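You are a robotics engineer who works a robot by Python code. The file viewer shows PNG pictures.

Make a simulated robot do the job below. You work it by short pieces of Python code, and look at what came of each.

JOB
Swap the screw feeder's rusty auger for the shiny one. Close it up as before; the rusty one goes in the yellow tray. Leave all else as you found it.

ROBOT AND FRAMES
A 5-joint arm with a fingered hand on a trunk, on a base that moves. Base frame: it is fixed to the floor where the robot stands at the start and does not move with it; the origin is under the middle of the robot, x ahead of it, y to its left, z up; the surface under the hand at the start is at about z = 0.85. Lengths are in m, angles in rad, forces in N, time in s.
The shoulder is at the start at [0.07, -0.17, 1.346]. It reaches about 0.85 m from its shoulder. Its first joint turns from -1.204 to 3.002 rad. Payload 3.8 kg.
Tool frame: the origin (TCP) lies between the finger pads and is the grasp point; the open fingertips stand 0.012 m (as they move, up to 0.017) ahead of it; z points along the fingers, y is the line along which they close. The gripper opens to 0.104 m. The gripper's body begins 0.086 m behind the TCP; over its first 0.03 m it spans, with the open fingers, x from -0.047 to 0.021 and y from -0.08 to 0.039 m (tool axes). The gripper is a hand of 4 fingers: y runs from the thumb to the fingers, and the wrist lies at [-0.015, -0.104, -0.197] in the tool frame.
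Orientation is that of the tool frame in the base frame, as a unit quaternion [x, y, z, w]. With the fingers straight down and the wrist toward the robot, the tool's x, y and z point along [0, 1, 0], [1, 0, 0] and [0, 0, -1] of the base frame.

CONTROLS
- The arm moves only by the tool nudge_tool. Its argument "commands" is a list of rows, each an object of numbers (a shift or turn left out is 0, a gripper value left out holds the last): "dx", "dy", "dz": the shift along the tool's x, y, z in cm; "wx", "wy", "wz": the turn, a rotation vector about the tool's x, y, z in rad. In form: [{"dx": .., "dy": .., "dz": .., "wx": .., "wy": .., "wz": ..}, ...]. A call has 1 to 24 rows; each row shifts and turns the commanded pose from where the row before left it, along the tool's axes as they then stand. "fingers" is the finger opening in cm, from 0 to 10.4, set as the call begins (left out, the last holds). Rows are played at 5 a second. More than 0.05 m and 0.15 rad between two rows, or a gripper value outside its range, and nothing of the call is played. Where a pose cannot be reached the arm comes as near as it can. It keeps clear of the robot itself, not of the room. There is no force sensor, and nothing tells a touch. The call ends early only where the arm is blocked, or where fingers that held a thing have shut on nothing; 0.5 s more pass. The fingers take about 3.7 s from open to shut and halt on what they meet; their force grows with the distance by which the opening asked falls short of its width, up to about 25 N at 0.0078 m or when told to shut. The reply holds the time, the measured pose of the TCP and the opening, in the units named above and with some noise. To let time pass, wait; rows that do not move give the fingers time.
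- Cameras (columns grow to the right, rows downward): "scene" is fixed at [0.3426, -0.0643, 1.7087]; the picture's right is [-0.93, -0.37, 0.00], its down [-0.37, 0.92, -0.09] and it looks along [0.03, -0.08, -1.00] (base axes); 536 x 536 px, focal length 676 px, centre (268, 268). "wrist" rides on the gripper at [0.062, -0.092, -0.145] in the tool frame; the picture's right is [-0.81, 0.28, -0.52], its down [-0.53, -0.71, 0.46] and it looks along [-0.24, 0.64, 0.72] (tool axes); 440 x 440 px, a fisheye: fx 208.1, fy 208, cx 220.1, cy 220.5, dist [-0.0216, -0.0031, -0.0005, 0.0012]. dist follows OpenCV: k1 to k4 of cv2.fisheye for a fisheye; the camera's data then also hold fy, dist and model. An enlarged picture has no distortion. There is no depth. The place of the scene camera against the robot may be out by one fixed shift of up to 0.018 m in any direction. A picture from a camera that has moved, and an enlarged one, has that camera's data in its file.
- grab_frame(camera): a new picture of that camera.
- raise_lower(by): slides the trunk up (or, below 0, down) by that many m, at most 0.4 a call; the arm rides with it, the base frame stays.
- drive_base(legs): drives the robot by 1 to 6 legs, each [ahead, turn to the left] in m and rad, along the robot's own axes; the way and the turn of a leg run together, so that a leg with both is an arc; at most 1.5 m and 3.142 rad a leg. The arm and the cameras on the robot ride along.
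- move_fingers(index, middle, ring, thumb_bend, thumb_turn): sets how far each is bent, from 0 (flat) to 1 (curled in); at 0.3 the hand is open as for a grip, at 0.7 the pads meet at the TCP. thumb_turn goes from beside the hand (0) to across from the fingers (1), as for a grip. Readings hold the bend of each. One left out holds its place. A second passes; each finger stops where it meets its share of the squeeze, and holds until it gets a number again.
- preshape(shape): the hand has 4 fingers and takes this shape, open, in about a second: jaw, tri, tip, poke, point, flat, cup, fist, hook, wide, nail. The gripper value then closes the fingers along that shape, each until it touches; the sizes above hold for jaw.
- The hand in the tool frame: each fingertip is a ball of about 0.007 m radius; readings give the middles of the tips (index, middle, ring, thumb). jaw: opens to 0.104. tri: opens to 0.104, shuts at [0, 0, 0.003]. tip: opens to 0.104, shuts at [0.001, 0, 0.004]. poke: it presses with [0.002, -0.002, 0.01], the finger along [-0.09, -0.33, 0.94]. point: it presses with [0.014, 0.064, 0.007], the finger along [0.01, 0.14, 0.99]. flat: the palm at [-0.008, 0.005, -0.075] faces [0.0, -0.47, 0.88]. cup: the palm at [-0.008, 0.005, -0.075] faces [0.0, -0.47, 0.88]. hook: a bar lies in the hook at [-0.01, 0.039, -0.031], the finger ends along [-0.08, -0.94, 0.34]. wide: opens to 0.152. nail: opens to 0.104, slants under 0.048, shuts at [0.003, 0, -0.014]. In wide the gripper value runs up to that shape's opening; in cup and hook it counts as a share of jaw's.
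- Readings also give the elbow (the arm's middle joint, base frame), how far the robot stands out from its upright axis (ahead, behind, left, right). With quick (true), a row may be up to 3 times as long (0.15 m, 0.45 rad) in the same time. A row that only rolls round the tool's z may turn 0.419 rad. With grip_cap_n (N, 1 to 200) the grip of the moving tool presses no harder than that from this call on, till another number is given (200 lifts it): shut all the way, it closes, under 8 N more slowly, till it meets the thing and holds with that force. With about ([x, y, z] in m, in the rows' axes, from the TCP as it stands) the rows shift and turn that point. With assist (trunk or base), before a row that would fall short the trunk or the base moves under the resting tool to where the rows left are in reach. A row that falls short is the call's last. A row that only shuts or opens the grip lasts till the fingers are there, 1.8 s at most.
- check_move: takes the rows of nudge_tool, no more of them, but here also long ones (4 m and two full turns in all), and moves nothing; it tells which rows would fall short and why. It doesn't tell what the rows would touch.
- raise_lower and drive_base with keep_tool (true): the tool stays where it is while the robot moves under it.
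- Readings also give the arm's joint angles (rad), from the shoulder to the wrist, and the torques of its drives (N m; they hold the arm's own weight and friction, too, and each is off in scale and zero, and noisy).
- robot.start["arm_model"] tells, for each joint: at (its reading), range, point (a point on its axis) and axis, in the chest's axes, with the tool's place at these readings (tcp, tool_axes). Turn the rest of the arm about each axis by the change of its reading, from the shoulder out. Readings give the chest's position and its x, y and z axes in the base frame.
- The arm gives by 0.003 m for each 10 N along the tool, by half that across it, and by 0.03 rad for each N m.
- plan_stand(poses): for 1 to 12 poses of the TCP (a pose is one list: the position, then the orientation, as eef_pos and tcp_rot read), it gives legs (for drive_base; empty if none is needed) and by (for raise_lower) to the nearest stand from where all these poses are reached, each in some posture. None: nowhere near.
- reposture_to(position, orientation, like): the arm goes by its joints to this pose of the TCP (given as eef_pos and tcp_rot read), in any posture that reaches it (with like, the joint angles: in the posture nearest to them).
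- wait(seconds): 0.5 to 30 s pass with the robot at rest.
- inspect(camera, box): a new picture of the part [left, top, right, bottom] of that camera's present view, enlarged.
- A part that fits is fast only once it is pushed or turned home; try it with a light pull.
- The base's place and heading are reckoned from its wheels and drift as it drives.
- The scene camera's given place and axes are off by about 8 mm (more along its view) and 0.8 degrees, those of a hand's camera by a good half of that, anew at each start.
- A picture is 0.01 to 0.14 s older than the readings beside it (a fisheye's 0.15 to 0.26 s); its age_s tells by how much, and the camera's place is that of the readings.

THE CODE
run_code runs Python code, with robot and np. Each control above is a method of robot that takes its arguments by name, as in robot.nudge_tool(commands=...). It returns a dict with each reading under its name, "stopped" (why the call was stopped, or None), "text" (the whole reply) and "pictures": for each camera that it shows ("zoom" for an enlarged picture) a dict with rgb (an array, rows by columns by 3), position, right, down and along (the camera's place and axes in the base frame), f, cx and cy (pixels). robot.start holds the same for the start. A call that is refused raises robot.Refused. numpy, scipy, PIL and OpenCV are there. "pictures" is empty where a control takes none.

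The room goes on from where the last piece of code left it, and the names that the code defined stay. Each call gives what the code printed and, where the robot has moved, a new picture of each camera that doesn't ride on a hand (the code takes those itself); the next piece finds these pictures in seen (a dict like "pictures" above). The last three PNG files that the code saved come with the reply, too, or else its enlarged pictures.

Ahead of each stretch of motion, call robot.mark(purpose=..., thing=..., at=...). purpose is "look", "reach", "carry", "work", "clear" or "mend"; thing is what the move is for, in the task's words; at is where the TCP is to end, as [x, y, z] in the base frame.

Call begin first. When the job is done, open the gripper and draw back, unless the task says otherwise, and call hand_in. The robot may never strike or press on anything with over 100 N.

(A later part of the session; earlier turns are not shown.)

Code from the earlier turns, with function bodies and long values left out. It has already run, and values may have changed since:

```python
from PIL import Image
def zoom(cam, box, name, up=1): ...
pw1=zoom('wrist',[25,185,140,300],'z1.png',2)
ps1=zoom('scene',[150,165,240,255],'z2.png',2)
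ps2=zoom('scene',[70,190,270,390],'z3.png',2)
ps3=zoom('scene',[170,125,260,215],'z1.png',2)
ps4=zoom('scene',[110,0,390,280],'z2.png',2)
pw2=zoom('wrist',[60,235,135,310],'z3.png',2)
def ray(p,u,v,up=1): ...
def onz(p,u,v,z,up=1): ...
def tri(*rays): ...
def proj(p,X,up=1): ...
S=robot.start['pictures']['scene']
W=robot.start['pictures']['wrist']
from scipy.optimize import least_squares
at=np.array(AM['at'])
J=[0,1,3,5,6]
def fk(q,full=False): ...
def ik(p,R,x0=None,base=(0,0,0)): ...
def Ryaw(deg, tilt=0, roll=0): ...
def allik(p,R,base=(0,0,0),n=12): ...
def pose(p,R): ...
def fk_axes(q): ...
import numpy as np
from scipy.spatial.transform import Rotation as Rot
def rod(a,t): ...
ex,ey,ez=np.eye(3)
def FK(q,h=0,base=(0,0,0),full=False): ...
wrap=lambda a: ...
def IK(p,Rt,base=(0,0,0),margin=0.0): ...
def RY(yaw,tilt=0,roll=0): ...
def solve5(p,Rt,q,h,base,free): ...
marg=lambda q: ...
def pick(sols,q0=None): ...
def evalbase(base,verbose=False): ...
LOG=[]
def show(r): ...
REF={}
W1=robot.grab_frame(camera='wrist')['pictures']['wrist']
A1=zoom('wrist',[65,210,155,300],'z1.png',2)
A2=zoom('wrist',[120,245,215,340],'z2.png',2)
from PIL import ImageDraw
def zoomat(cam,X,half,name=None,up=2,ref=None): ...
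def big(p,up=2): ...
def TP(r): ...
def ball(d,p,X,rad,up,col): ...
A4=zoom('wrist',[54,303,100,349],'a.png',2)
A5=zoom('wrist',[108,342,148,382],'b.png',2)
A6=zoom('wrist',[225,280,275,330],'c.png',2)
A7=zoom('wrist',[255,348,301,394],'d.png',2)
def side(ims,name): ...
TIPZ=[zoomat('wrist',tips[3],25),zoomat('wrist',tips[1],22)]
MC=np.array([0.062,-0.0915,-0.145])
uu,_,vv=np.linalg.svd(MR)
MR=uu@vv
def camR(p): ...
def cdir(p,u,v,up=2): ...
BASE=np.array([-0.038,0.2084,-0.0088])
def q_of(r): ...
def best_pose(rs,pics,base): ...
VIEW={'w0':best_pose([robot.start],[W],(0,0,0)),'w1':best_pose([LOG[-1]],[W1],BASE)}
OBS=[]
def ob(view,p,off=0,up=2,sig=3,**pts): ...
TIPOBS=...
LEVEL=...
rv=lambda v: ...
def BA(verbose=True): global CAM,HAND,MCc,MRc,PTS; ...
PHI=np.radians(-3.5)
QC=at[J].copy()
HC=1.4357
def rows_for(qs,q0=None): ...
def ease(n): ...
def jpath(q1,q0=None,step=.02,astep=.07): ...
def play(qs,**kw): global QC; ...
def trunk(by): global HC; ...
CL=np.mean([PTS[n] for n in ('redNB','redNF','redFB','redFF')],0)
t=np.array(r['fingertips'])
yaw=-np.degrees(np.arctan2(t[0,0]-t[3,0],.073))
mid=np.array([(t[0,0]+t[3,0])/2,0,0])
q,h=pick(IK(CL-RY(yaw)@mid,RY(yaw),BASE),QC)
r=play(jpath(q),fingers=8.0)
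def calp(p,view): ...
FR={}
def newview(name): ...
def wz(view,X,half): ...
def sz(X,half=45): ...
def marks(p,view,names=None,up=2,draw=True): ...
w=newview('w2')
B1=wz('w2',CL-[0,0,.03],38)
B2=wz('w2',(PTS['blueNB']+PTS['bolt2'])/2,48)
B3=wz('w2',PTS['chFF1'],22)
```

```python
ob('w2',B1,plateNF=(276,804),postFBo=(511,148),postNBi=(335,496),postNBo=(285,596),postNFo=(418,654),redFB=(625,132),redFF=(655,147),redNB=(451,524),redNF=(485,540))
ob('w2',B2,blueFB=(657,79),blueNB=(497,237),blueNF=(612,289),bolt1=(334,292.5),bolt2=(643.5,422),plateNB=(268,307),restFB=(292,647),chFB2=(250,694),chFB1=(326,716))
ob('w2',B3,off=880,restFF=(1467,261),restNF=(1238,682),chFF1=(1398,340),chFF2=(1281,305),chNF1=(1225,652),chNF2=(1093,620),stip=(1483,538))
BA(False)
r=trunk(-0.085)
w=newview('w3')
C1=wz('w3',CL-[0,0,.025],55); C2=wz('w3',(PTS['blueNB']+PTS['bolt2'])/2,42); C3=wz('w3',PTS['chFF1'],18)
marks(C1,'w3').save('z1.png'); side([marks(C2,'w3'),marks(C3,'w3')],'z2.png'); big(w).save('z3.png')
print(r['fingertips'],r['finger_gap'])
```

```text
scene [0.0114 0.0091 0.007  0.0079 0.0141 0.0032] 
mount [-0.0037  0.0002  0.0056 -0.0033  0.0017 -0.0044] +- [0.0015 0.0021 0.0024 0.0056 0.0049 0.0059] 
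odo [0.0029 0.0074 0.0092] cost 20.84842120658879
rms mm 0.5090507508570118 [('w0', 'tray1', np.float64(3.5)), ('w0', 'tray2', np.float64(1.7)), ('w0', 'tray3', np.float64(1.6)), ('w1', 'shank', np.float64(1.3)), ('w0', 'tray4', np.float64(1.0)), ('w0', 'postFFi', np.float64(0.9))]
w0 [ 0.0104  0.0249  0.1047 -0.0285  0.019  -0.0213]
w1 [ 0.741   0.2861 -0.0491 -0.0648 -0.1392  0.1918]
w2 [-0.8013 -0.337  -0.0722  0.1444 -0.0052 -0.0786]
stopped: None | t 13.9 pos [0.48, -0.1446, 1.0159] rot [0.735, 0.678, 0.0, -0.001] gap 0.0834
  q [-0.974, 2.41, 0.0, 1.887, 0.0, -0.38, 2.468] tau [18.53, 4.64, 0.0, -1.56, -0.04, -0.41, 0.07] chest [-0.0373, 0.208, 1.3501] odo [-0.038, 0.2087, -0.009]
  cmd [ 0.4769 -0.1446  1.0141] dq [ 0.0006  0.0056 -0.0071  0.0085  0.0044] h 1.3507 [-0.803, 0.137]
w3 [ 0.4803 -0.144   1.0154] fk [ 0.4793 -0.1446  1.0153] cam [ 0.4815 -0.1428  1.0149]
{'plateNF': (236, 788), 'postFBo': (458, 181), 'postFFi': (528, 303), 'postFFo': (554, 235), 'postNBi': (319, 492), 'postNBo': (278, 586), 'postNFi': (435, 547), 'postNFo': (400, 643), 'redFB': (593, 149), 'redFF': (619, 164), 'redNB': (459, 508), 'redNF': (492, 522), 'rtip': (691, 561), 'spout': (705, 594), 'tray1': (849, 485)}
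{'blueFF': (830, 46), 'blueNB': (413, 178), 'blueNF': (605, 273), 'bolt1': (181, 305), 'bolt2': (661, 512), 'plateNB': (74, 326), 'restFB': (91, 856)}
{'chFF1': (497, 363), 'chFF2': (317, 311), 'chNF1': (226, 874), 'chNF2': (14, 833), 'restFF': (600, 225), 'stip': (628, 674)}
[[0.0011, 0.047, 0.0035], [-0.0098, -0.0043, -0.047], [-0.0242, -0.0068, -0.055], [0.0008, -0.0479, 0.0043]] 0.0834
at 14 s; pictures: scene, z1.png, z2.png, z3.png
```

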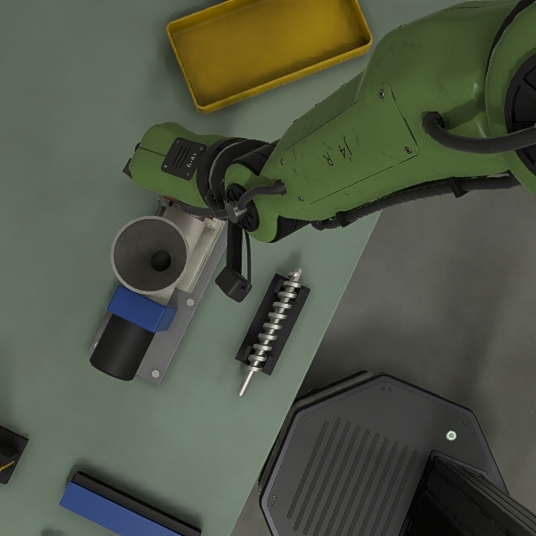

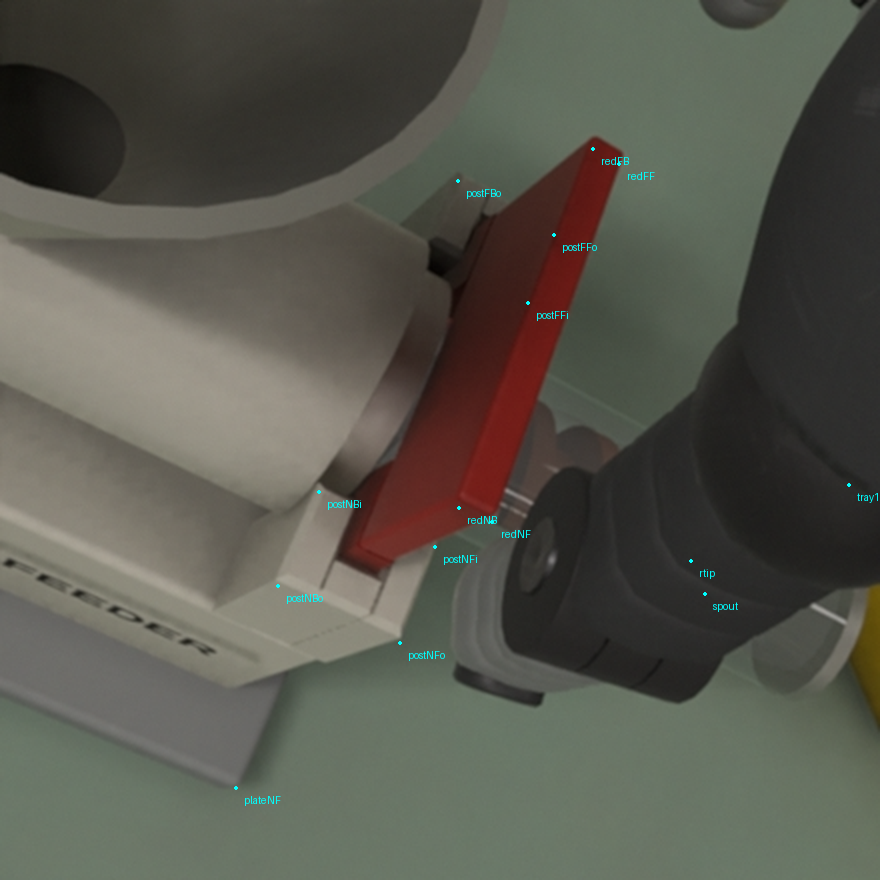

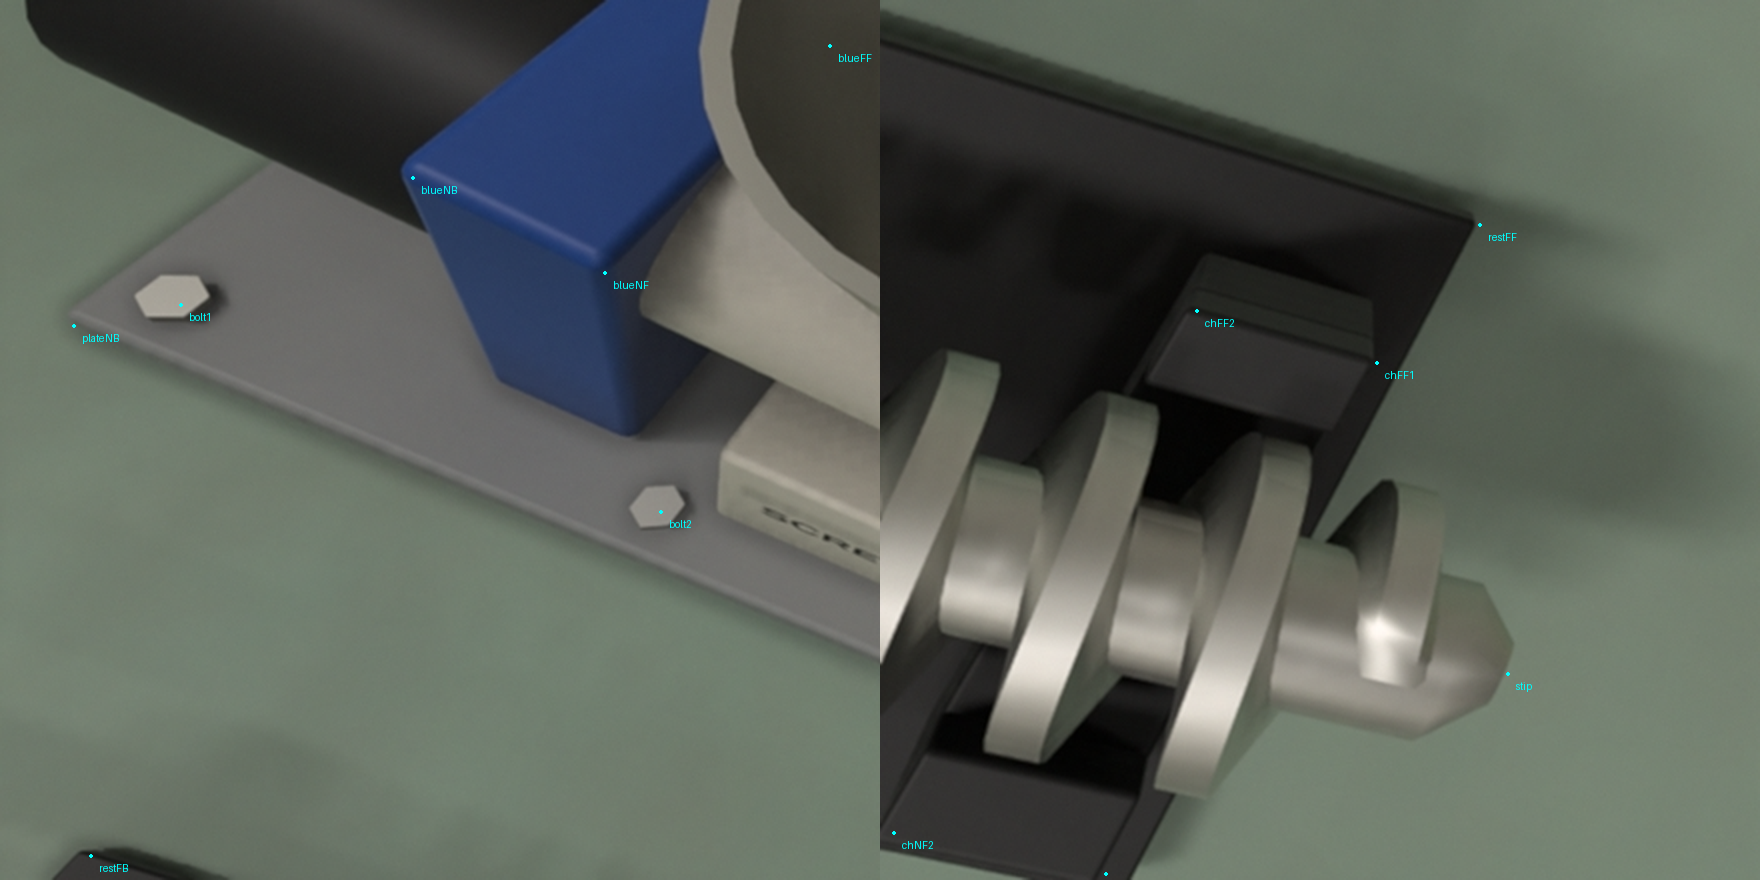

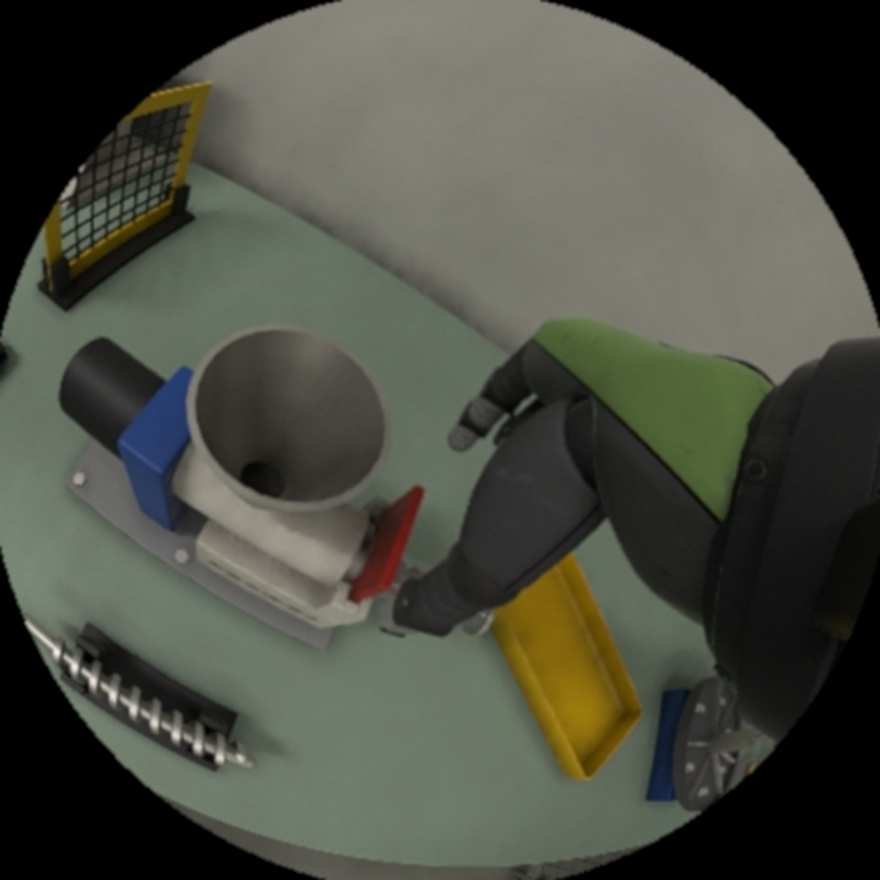

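```python
ob('w3',C1,plateNF=(235,784),postFBo=(460,174),postNBi=(319,484),postNBo=(278,578),postNFo=(400,636),redFB=(594,137),redFF=(621,152),redNB=(460,495),redNF=(492,513))
ob('w3',C2,blueNB=(405,166),blueNF=(600,263),bolt1=(172,296.5),bolt2=(657,506),plateNB=(68,315),restFB=(80,852))
ob('w3',C3,off=880,restFF=(1474,222),chFF1=(1374,362),chFF2=(1191,309),chNF2=(884,837),stip=(1503,674))
qa=(q_of(LOG[-1])+q_of(LOG[-2]))/2
VIEW['w0']=FK(at[J],1.3457); VIEW['w1']=FK((q_of(LOG[1])+q_of(LOG[2]))/2,1.4357,BASE); VIEW['w2']=FK(qa,1.4357,BASE); VIEW['w3']=FK(qa,1.3507,BASE)
def best_pose(rs,pics,base): return FK(np.mean([q_of(r) for r in rs],0),HC,base)
OBS[:]=[o for o in OBS if not (o[0]=='w0' and o[1].startswith('tray'))]
BA()
p,R=HAND['w3']; tl=np.array(LOG[-1]['fingertips']); tips=p+tl@R.T
ims=[];TZ3=[]
for X,hf in ((tips[3],25),(tips[0],22)):
    z=wz('w3',X,hf); im=big(z); d=ImageDraw.Draw(im);TZ3.append(z)
    for t in tips[[0,3]]: ball(d,calp(z,'w3'),t,.007,2,'yellow')
    ims.append(im)
side(ims,'z1.png')
z=sz(tips[0]); im=big(z); d=ImageDraw.Draw(im)
for t in tips[[0,3]]: ball(d,calp(z,'s'),t,.007,2,'yellow')
im.save('z2.png')
p,R=HAND['w0']; im=big(ps4); d=ImageDraw.Draw(im)
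for t in p+np.array(robot.start['fingertips'])@R.T: ball(d,calp(ps4,'s'),t,.007,2,'yellow')
im.crop((50,0,650,400)).resize((1200,800),Image.LANCZOS).save('z3.png')
```

```text
scene [ 0.0126  0.0082 -0.0002  0.0095  0.0162  0.0018] 
mount [-0.0037  0.0003  0.0045 -0.0006  0.0047 -0.0032] +- [0.0014 0.002  0.0022 0.0045 0.0042 0.0057] 
odo [0.0018 0.0084 0.0115] cost 21.51291166446675
rms mm 0.27784655520005785 [('w1', 'shank', np.float64(1.2)), ('w0', 'postFFi', np.float64(1.0)), ('w1', 'redFB', np.float64(0.8)), ('w1', 'plateNB', np.float64(0.7)), ('w0', 'redFB', np.float64(0.6)), ('s', 'tray1', np.float64(0.6))]
w0 [ 0.0068  0.0278  0.1691  0.056   0.0872 -0.0171]
w1 [ 0.4844  0.2063 -0.0092 -0.1356  0.0052  0.3673]
w2 [-0.6762  0.0777 -0.009   0.2863  0.0585 -0.0738]
w3 [ 0.1059 -0.341  -0.1499 -0.1053 -0.2241 -0.2016]
blueFB [0.5128 0.0002 0.9648] [0.0025 0.0014 0.0033]
blueFF [ 0.5109 -0.029   0.9648] [0.0025 0.0014 0.0033]
blueNB [0.4565 0.0037 0.9648] [0.0023 0.0015 0.0033]
blueNF [ 0.4545 -0.0253  0.9648] [0.0023 0.0014 0.0033]
bolt1 [0.4481 0.0584 0.8644] [0.0026 0.0019 0.0042]
bolt2 [ 0.4422 -0.0392  0.8644] [0.0024 0.0016 0.0042]
chFB1 [ 0.3552 -0.0176  0.8838] [0.0023 0.0018 0.0039]
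chFB2 [ 0.3562 -0.0002  0.8838] [0.0023 0.0018 0.0039]
chFF1 [ 0.3497 -0.1072  0.8838] [0.0021 0.0018 0.0039]
chFF2 [ 0.3509 -0.0897  0.8838] [0.0022 0.0018 0.0039]
chNB1 [ 0.3221 -0.0156  0.8838] [0.0023 0.0019 0.0039]
chNB2 [0.3229 0.0017 0.8838] [0.0023 0.0019 0.0039]
chNF1 [ 0.3165 -0.1052  0.8838] [0.0022 0.0019 0.0039]
chNF2 [ 0.3175 -0.088   0.8838] [0.0022 0.0019 0.0039]
hop [ 0.4821 -0.0714  1.0221] [0.0026 0.0014 0.0061]
plateNB [0.4391 0.0697 0.8603] [0.0026 0.002  0.004 ]
plateNF [ 0.4257 -0.1568  0.8603] [0.0022 0.0019 0.004 ]
postFBo [ 0.5121 -0.134   0.9469] [0.0024 0.0015 0.0032]
postFFi [ 0.4969 -0.1529  0.9469] [0.0023 0.0016 0.0032]
postFFo [ 0.5109 -0.1539  0.9469] [0.0024 0.0016 0.0032]
postNBi [ 0.4549 -0.1303  0.9469] [0.0022 0.0015 0.0032]
postNBo [ 0.441  -0.1294  0.9469] [0.0021 0.0016 0.0032]
postNFi [ 0.4539 -0.1503  0.9469] [0.0022 0.0016 0.0032]
postNFo [ 0.4396 -0.1496  0.9469] [0.0021 0.0016 0.0032]
redFB [ 0.5046 -0.1414  0.9871] [0.0023 0.0015 0.0029]
redFF [ 0.5043 -0.1462  0.9872] [0.0023 0.0015 0.0029]
redNB [ 0.4479 -0.138   0.9871] [0.0021 0.0015 0.0029]
redNF [ 0.4477 -0.1428  0.9871] [0.0021 0.0015 0.0029]
restFB [0.3647 0.0053 0.8567] [0.0024 0.0019 0.0042]
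restFF [ 0.3575 -0.1135  0.8567] [0.0022 0.0019 0.0042]
restNB [0.3153 0.0083 0.8567] [0.0024 0.002  0.0042]
restNF [ 0.3082 -0.1107  0.8567] [0.0022 0.002  0.0042]
rtip [ 0.4724 -0.2025  0.9325] [0.0023 0.0019 0.0044]
shank [0.3411 0.0402 0.8976] [0.0024 0.0021 0.0067]
spout [ 0.4714 -0.2125  0.9226] [0.0023 0.002  0.0049]
stip [ 0.3321 -0.1301  0.8882] [0.0021 0.0019 0.0041]
tray1 [ 0.521  -0.2673  0.8847] [0.0029 0.0028 0.005 ]
tray2 [ 0.3543 -0.4259  0.8847] [0.0028 0.0044 0.005 ]
tray3 [ 0.4289 -0.5039  0.8847] [0.0033 0.0062 0.005 ]
tray4 [ 0.5963 -0.3458  0.8847] [0.004  0.0043 0.005 ]
at 14 s; pictures: z1.png, z2.png, z3.png
```

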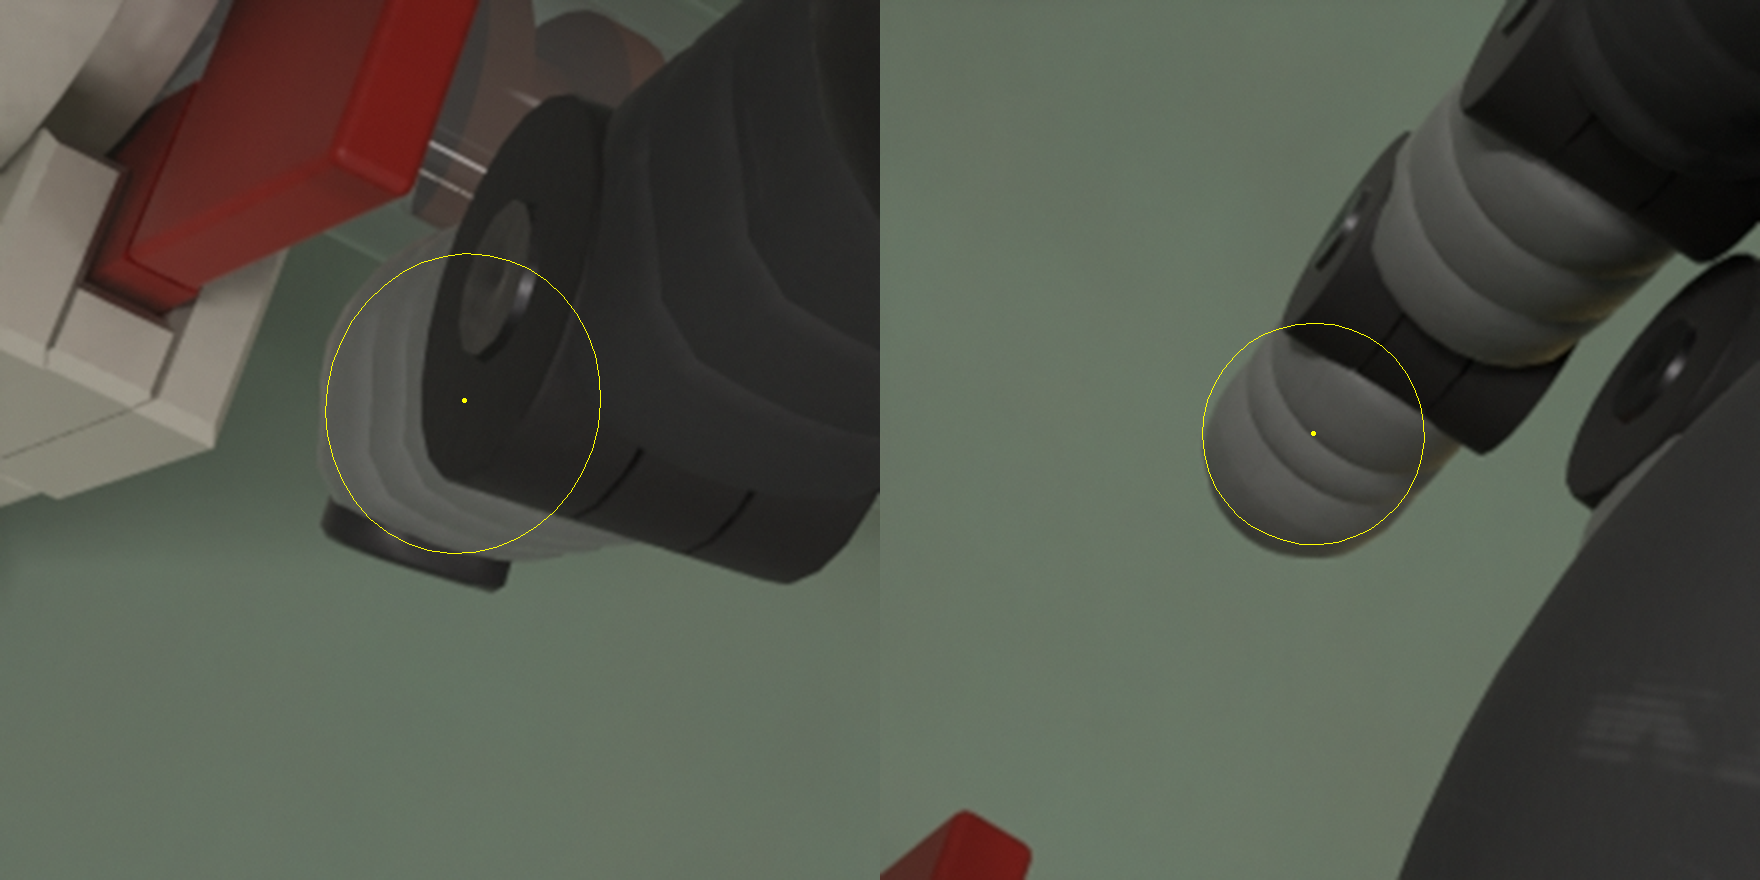

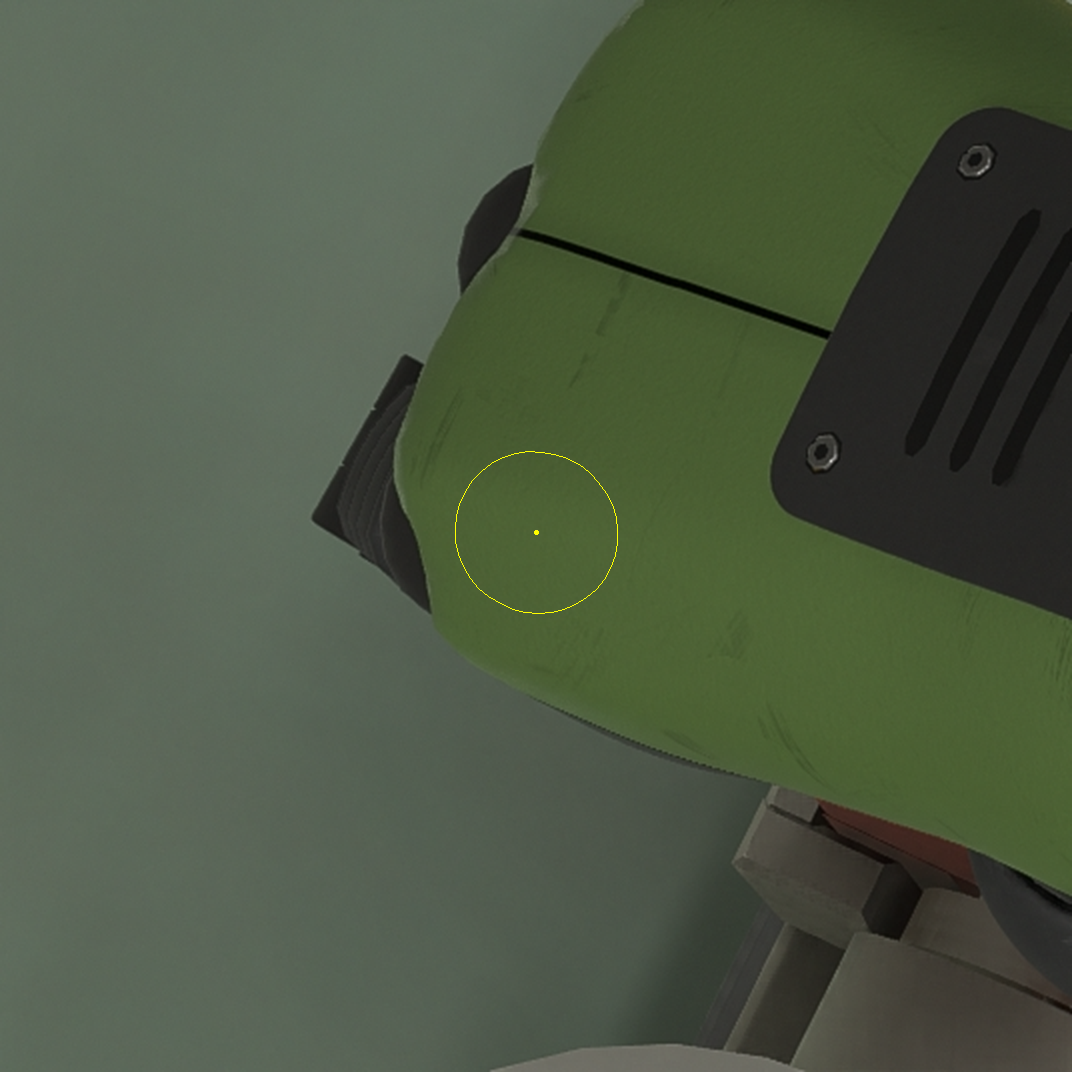

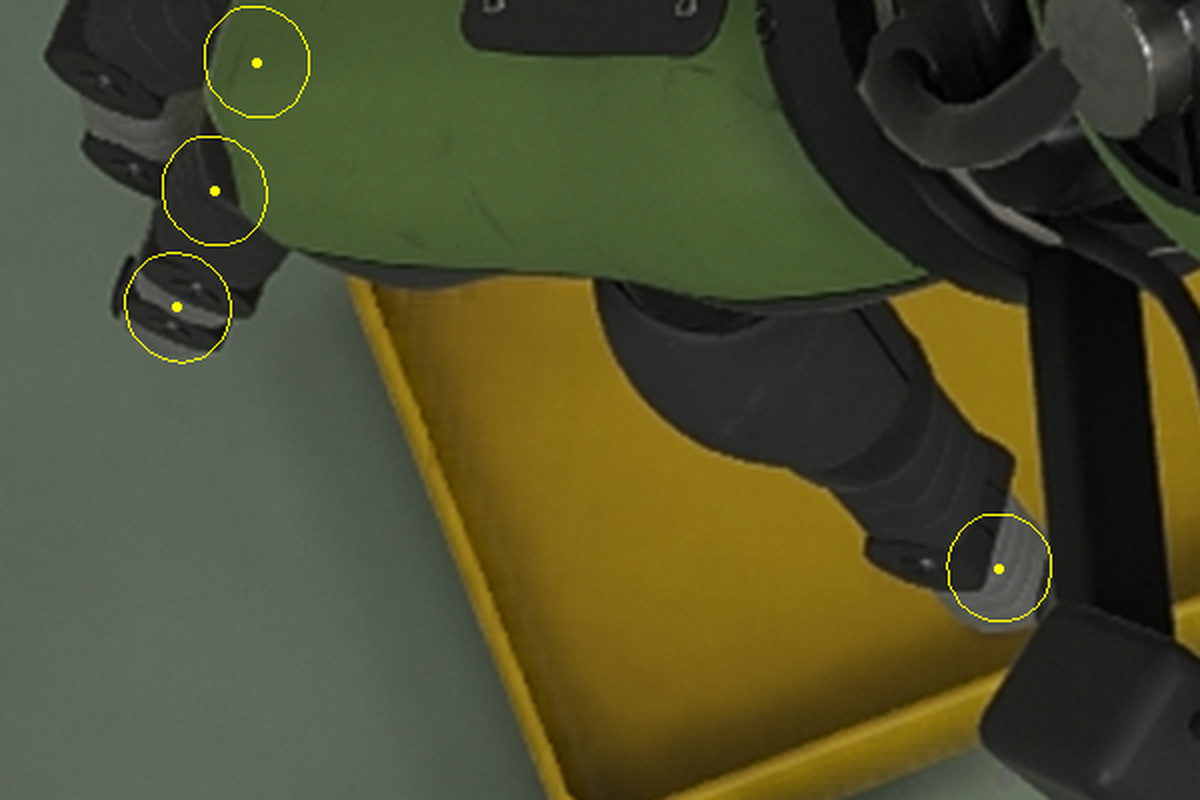

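```python
PHI=np.radians(-3.45); U=rod(ez,PHI)@ey; V=rod(ez,PHI)@ex
TIPOBS.append((np.array([0.0011,0.047,0.0035]),cdir(TZ3[1],1317-880,444),.001))
QC=qa.copy()
CL=np.mean([PTS[n] for n in ('redNB','redNF','redFB','redFF')],0)
G=CL-U*.001-[0,0,.016]
q,h=pick(IK(G,RY(0),BASE),QC); print(G,q,h,FK(q,HC,BASE)[0])
r=play(jpath(q),fingers=7.4)
r=trunk(h-HC)
def tipview(view,X,half,idx=(0,3),name=None,names=None):
    p,R=HAND[view]; tips=p+np.array(LOG[-1]['fingertips'])@R.T
    z=wz(view,X,half); im=marks(z,view,names); d=ImageDraw.Draw(im)
    for t in tips[list(idx)]: ball(d,calp(z,view),t,.007,2,'yellow')
    if name: im.save(name)
    print('tips',tips[list(idx)])
    return z
w=newview('w4')
D1=tipview('w4',CL-[0,0,.025],75,name='z1.png')
```

```text
[ 0.4761 -0.1431  0.9712] [-0.9591  2.3948  1.9006 -0.3753  2.4364] 1.3038981066567255 [ 0.4761 -0.1431  1.018 ]
stopped: None | t 14.6 pos [0.4758, -0.1436, 1.0175] rot [0.728, 0.685, 0.0, -0.001] gap 0.077
  q [-0.962, 2.395, 0.0, 1.901, 0.0, -0.375, 2.438] tau [19.43, 5.28, -0.04, -1.8, -0.04, -0.34, 0.03] chest [-0.0374, 0.2078, 1.3501] odo [-0.038, 0.2087, -0.009]
  cmd [ 0.4761 -0.1431  1.018 ] dq [-0.0029  0.0002  0.0004  0.0003  0.0016] 
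  tips [[-0.0002, 0.0423, 0.0044], [-0.0098, -0.0043, -0.047], [-0.0242, -0.0068, -0.055], [0.0001, -0.0457, 0.0049]] bend [0.42, 0.93, 0.95, 0.39, 0.99]
stopped: None | t 15.5 pos [0.4775, -0.1443, 0.97] rot [0.728, 0.685, 0.0, -0.001] gap 0.0743
  q [-0.962, 2.396, 0.0, 1.901, 0.0, -0.377, 2.44] tau [20.27, 5.41, 0.04, -1.78, 0.01, -0.4, 0.06] chest [-0.0369, 0.2082, 1.3033] odo [-0.038, 0.2087, -0.009]
  cmd [ 0.4761 -0.1431  0.9712] dq [-0.0029  0.0012  0.0004 -0.0017  0.0036] h 1.3038981066567255 [-0.756, 0.184]
w4 [ 0.4754 -0.1429  0.9701] fk [ 0.4754 -0.1429  0.9701] cam [ 0.4777 -0.1419  0.9693]
{'plateNF': (220, 771), 'postFBo': (421, 253), 'postFFi': (481, 355), 'postFFo': (500, 302), 'postNBi': (316, 502), 'postNBo': (284, 580), 'postNFi': (414, 554), 'postNFo': (388, 634), 'redFB': (556, 208), 'redFF': (578, 222), 'redNB': (464, 499), 'redNF': (492, 514), 'rtip': (614, 582), 'spout': (622, 612), 'tray1': (713, 537)}
tips [[ 0.5192 -0.1452  0.9658]
 [ 0.4303 -0.1394  0.9674]]
at 16 s; pictures: scene, z1.png
```

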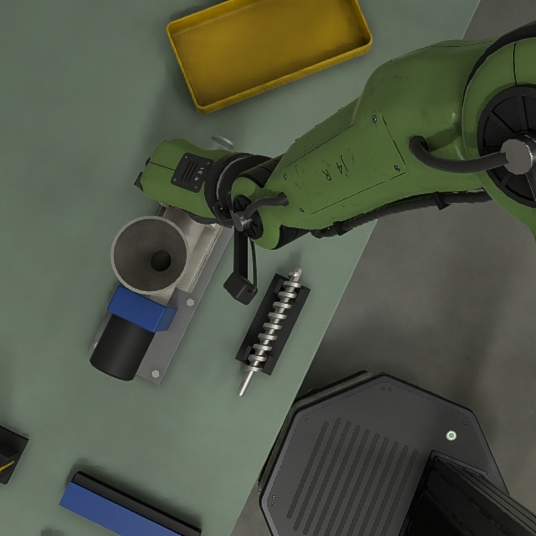

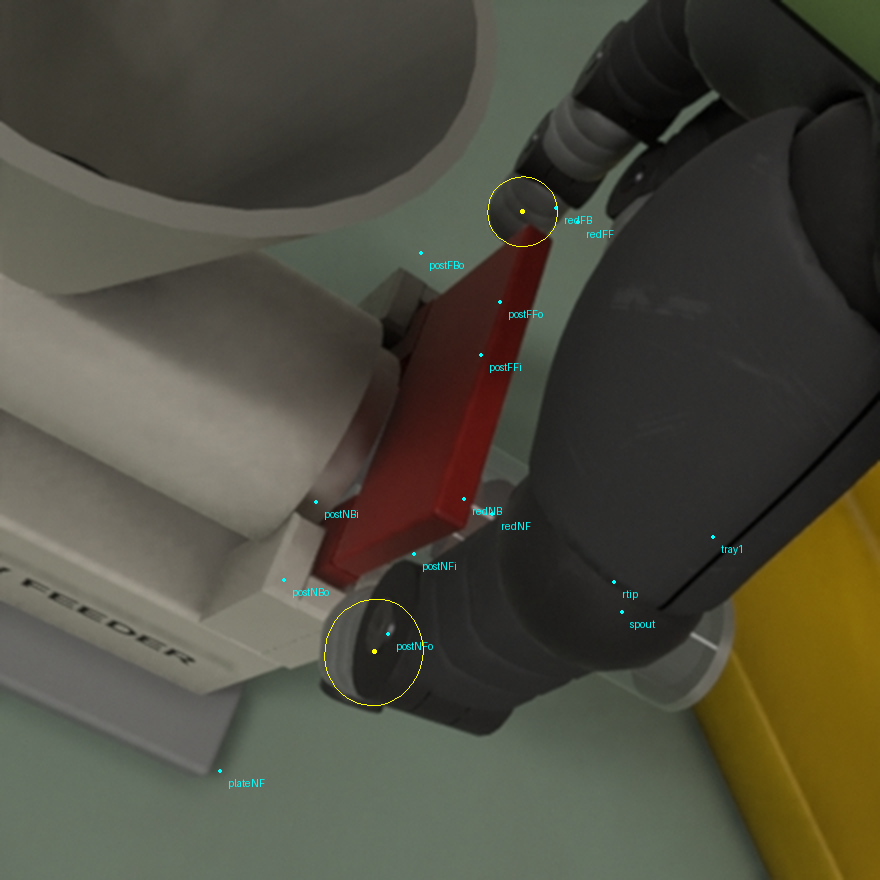

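```python
w=newview('w4')
D1=tipview('w4',CL-[0,0,.025],75,name='z1.png')
print(w['age_s'], robot.grab_frame(camera='wrist')['text'])
side([marks(TZ3[0],'w3'),marks(TZ3[1],'w3')],'z2.png')
```

```text
w4 [ 0.4754 -0.1429  0.9701] fk [ 0.4754 -0.1429  0.9701] cam [ 0.4777 -0.1419  0.9693]
{'plateNF': (220, 771), 'postFBo': (421, 253), 'postFFi': (481, 355), 'postFFo': (500, 302), 'postNBi': (316, 502), 'postNBo': (284, 580), 'postNFi': (414, 554), 'postNFo': (388, 634), 'redFB': (556, 208), 'redFF': (578, 222), 'redNB': (464, 499), 'redNF': (492, 514), 'rtip': (614, 582), 'spout': (622, 612), 'tray1': (713, 537)}
tips [[ 0.5192 -0.1452  0.9658]
 [ 0.4303 -0.1394  0.9674]]
0.196 taken
{'postNBi': (47, 131), 'postNFi': (288, 246), 'postNFo': (215, 446), 'redNB': (338, 159), 'redNF': (407, 191), 'rtip': (825, 277), 'spout': (856, 345)}
{'redFB': (85, 816), 'redFF': (148, 852)}
at 16 s; pictures: z1.png, z2.png
```

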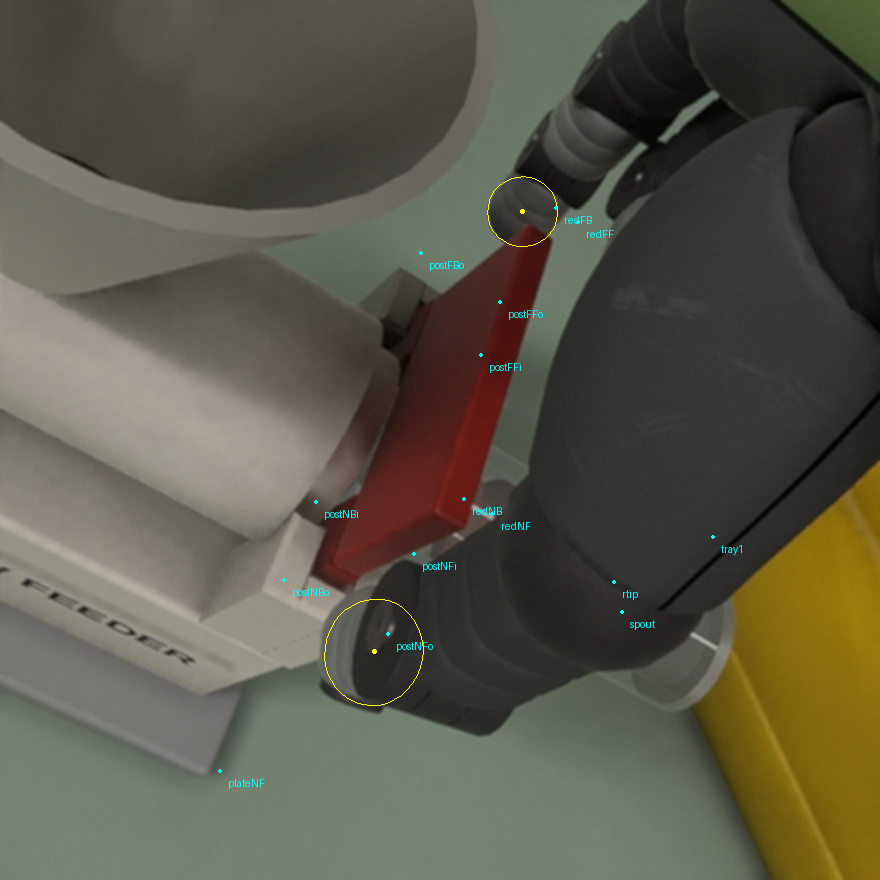

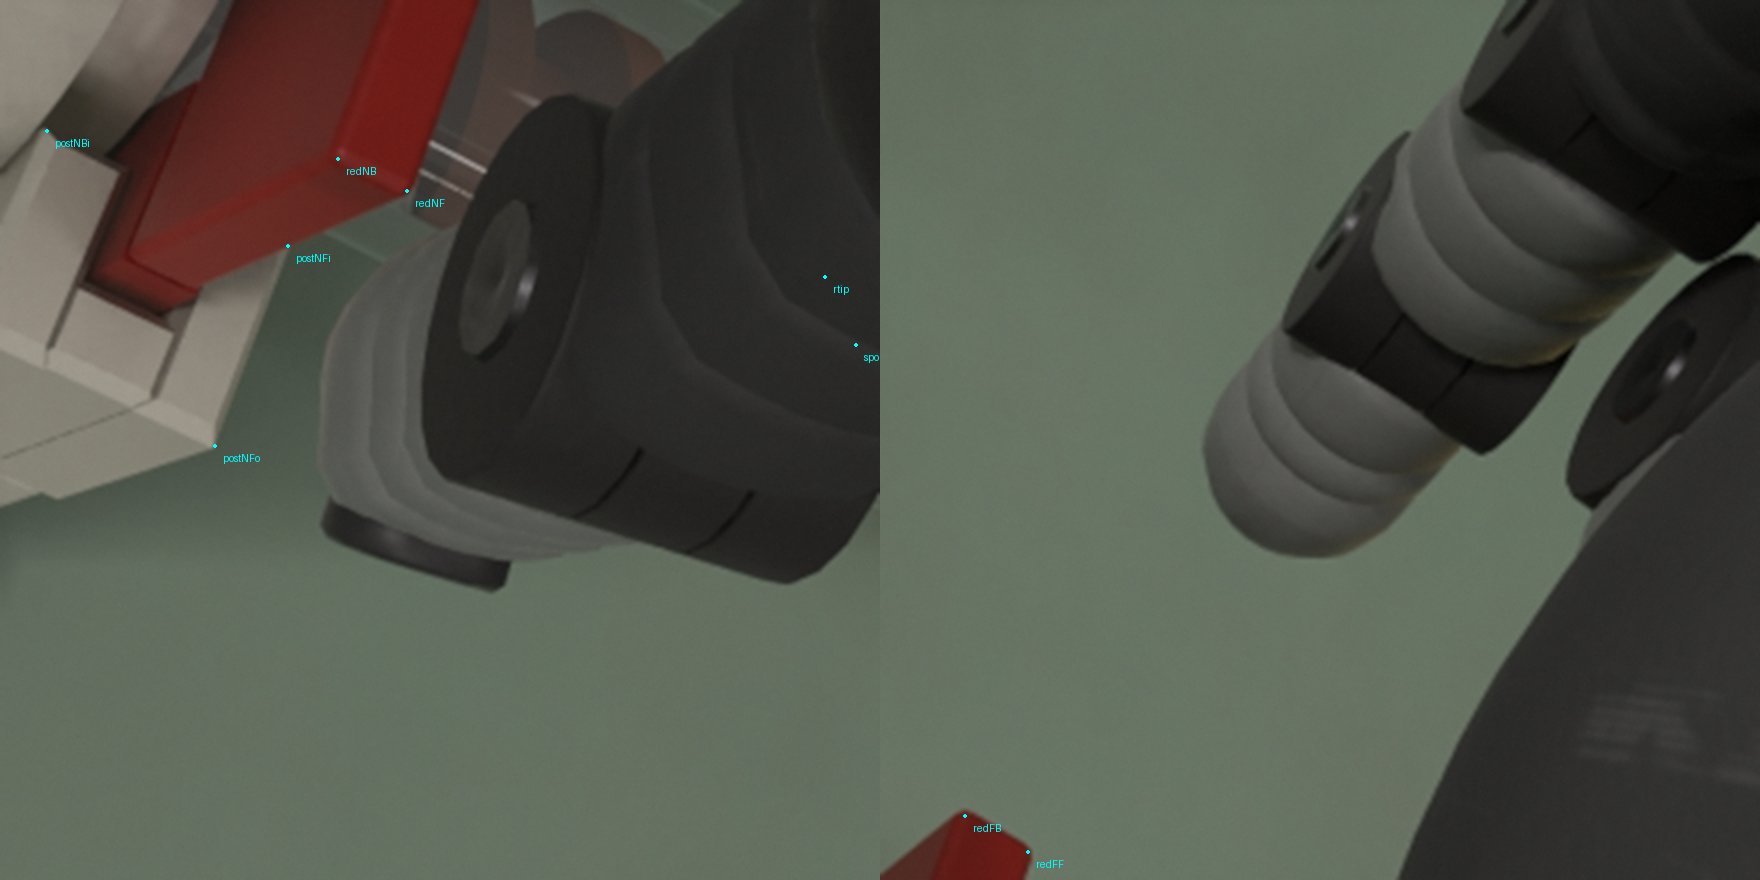

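```python
def settle(t=0.5): return show(robot.wait(seconds=t))
def newview(name,n=1):
    w=robot.grab_frame(camera='wrist')['pictures']['wrist']
    VIEW[name]=best_pose(LOG[-n:],[w],BASE); p,R=VIEW[name]; HAND[name]=(p,R)
    CAM[name]=(p+R@MCc,R@MRc); FR[name]=w
    print(name,p,'cam',w['position']-camR(w)@MR.T@MC,'rot err deg',np.degrees(Rot.from_matrix(RY(0).T@R).as_rotvec()))
    return w
r=settle(); print(r['fingertips'])
w=newview('w4',2)
D1=tipview('w4',CL-[0,0,.025],75,name='z1.png')
D2=wz('w4',(PTS['blueNB']+PTS['bolt2'])/2,42); D3=wz('w4',PTS['chFF1'],18)
side([marks(D2,'w4'),marks(D3,'w4')],'z2.png')
```

```text
stopped: None | t 16.0 pos [0.4768, -0.1436, 0.9697] rot [0.728, 0.685, 0.0, -0.001] gap 0.0743
  q [-0.962, 2.395, 0.0, 1.901, 0.0, -0.377, 2.44] tau [18.52, 5.96, 0.08, -1.78, -0.03, -0.27, 0.08] chest [-0.0378, 0.2081, 1.3036] odo [-0.038, 0.2087, -0.009]
[[0.0004, 0.0438, 0.0042], [-0.0098, -0.0043, -0.047], [-0.0242, -0.0068, -0.055], [0.0006, -0.0453, 0.0028]]
w4 [ 0.4754 -0.143   0.97  ] cam [ 0.4776 -0.1422  0.9707] rot err deg [0.1104 0.0557 0.1603]
{'plateNF': (220, 770), 'postFBo': (421, 252), 'postFFi': (481, 355), 'postFFo': (499, 301), 'postNBi': (316, 501), 'postNBo': (284, 579), 'postNFi': (414, 553), 'postNFo': (388, 633), 'redFB': (555, 207), 'redFF': (577, 222), 'redNB': (464, 498), 'redNF': (492, 514), 'rtip': (614, 581), 'spout': (622, 611), 'tray1': (713, 536)}
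tips [[ 0.5191 -0.1453  0.9657]
 [ 0.4302 -0.1395  0.9673]]
{'blueNB': (350, 110), 'blueNF': (601, 249), 'bolt1': (73, 329), 'bolt2': (664, 608)}
{'chFF1': (492, 371), 'chFF2': (280, 306), 'restFF': (607, 205), 'stip': (643, 754)}
at 16 s; pictures: scene, z1.png, z2.png
```

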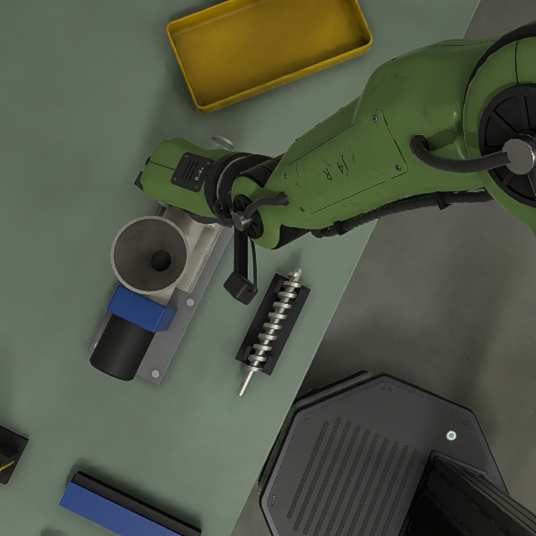

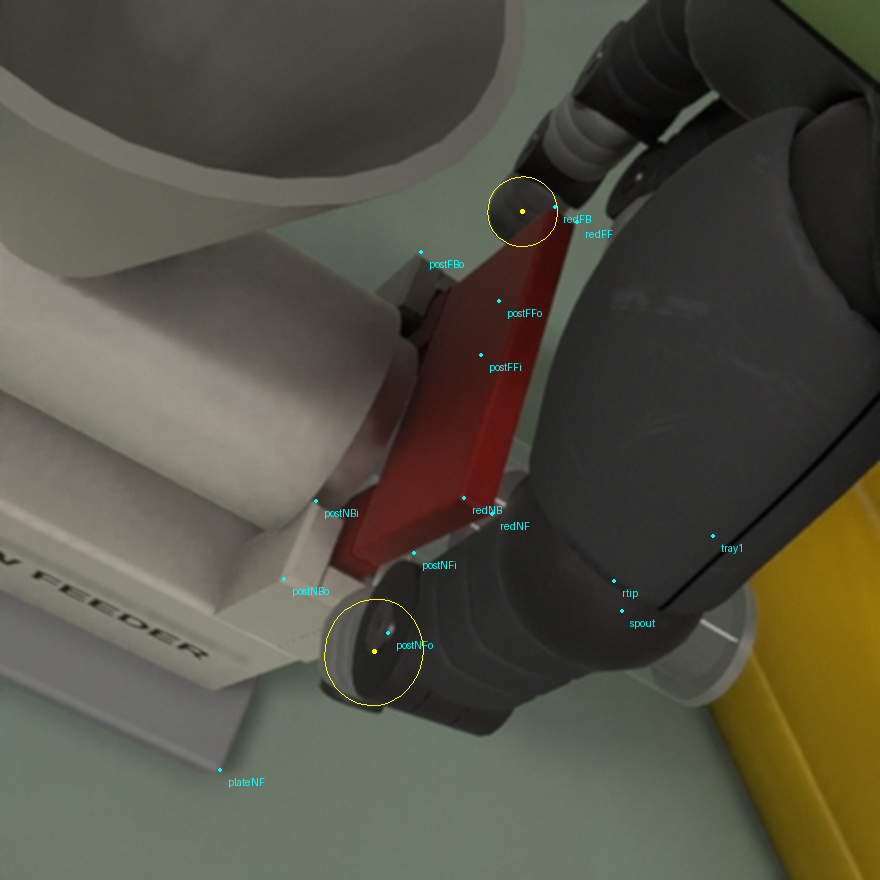

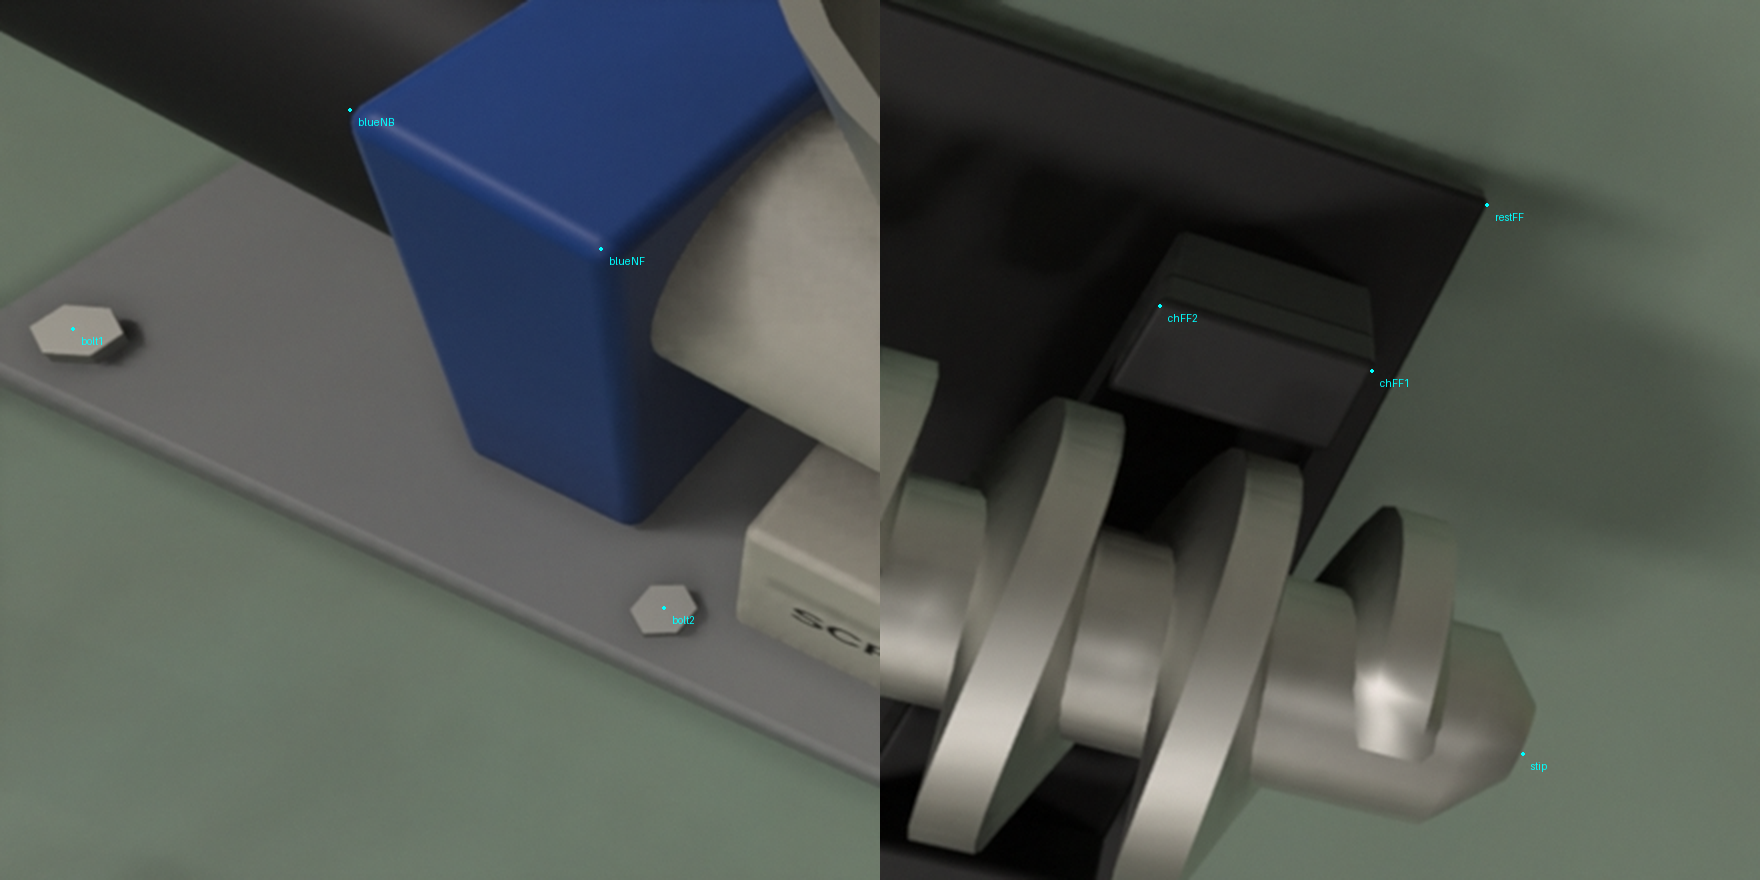

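```python
ob('w4',D1,plateNF=(220,771),postFBo=(421,255),postNBi=(316,503),postNBo=(284,582),redNB=(464,501),redNF=(492,517),redFB=(555,208))
ob('w4',D2,bolt1=(76.5,330),bolt2=(663.5,609))
ob('w4',D3,off=880,restFF=(1487,203),chFF1=(1375,366),chFF2=(1163,301),stip=(1522,745))
BA(False)
def intool(view,p,u,v,up=2):
    o,d=ray(calp(p,view[0] if isinstance(view,tuple) else view),u,v,up); P,R=HAND[view[1] if isinstance(view,tuple) else view]
    return R.T@(o-P),R.T@d
print('thumb joint screw (open)',tri(intool(('s','w0'),ps4,50+925/2,565/2),intool('w1',TIPZ[0],500,60)))
print('index joint screw (open)',tri(intool(('s','w0'),ps4,50+172/2,328/2),intool('w1',TIPZ[1],1125-880,78)))
for n in ('redNB','redFF','postNBi','restFF','plateNF','rtip'): print(n,PTS[n])
print(HAND['w4'][0])
```

```text
scene [0.0124 0.0085 0.0016 0.0093 0.0158 0.0016] 
mount [-0.0036  0.0004  0.0045 -0.0007  0.0045 -0.0032] +- [0.0013 0.002  0.0021 0.0038 0.0035 0.0057] 
odo [0.0019 0.0077 0.0115] cost 23.281785060602715
rms mm 0.2720747198816446 [('w1', 'shank', np.float64(1.2)), ('w0', 'postFFi', np.float64(1.0)), ('w1', 'redFB', np.float64(0.7)), ('w1', 'plateNB', np.float64(0.7)), ('w0', 'redFB', np.float64(0.6)), ('w0', 'bolt2', np.float64(0.6))]
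w0 [ 0.0071  0.0259  0.1641  0.0449  0.0752 -0.0148]
w1 [ 0.4553  0.2936  0.0136 -0.0345 -0.003   0.2323]
w2 [-0.6752 -0.0042 -0.0103  0.3393 -0.0229 -0.182 ]
w3 [ 0.13   -0.4251 -0.3981 -0.043  -0.4321 -0.3185]
w4 [-0.0008  0.0738  0.2111 -0.2125  0.305   0.3561]
thumb joint screw (open) (array([ 0.0098, -0.0522, -0.0176]), [0.0002, 0.0002])
index joint screw (open) (array([ 0.0144,  0.0533, -0.0117]), [0.0001, 0.0001])
redNB [ 0.4482 -0.1382  0.9864]
redFF [ 0.5049 -0.1464  0.9865]
postNBi [ 0.4553 -0.1305  0.9459]
restFF [ 0.3576 -0.1136  0.855 ]
plateNF [ 0.426  -0.1571  0.8589]
rtip [ 0.4729 -0.203   0.9315]
[ 0.4754 -0.1429  0.9702]
at 16 s; pictures: none, as the robot has not moved
```

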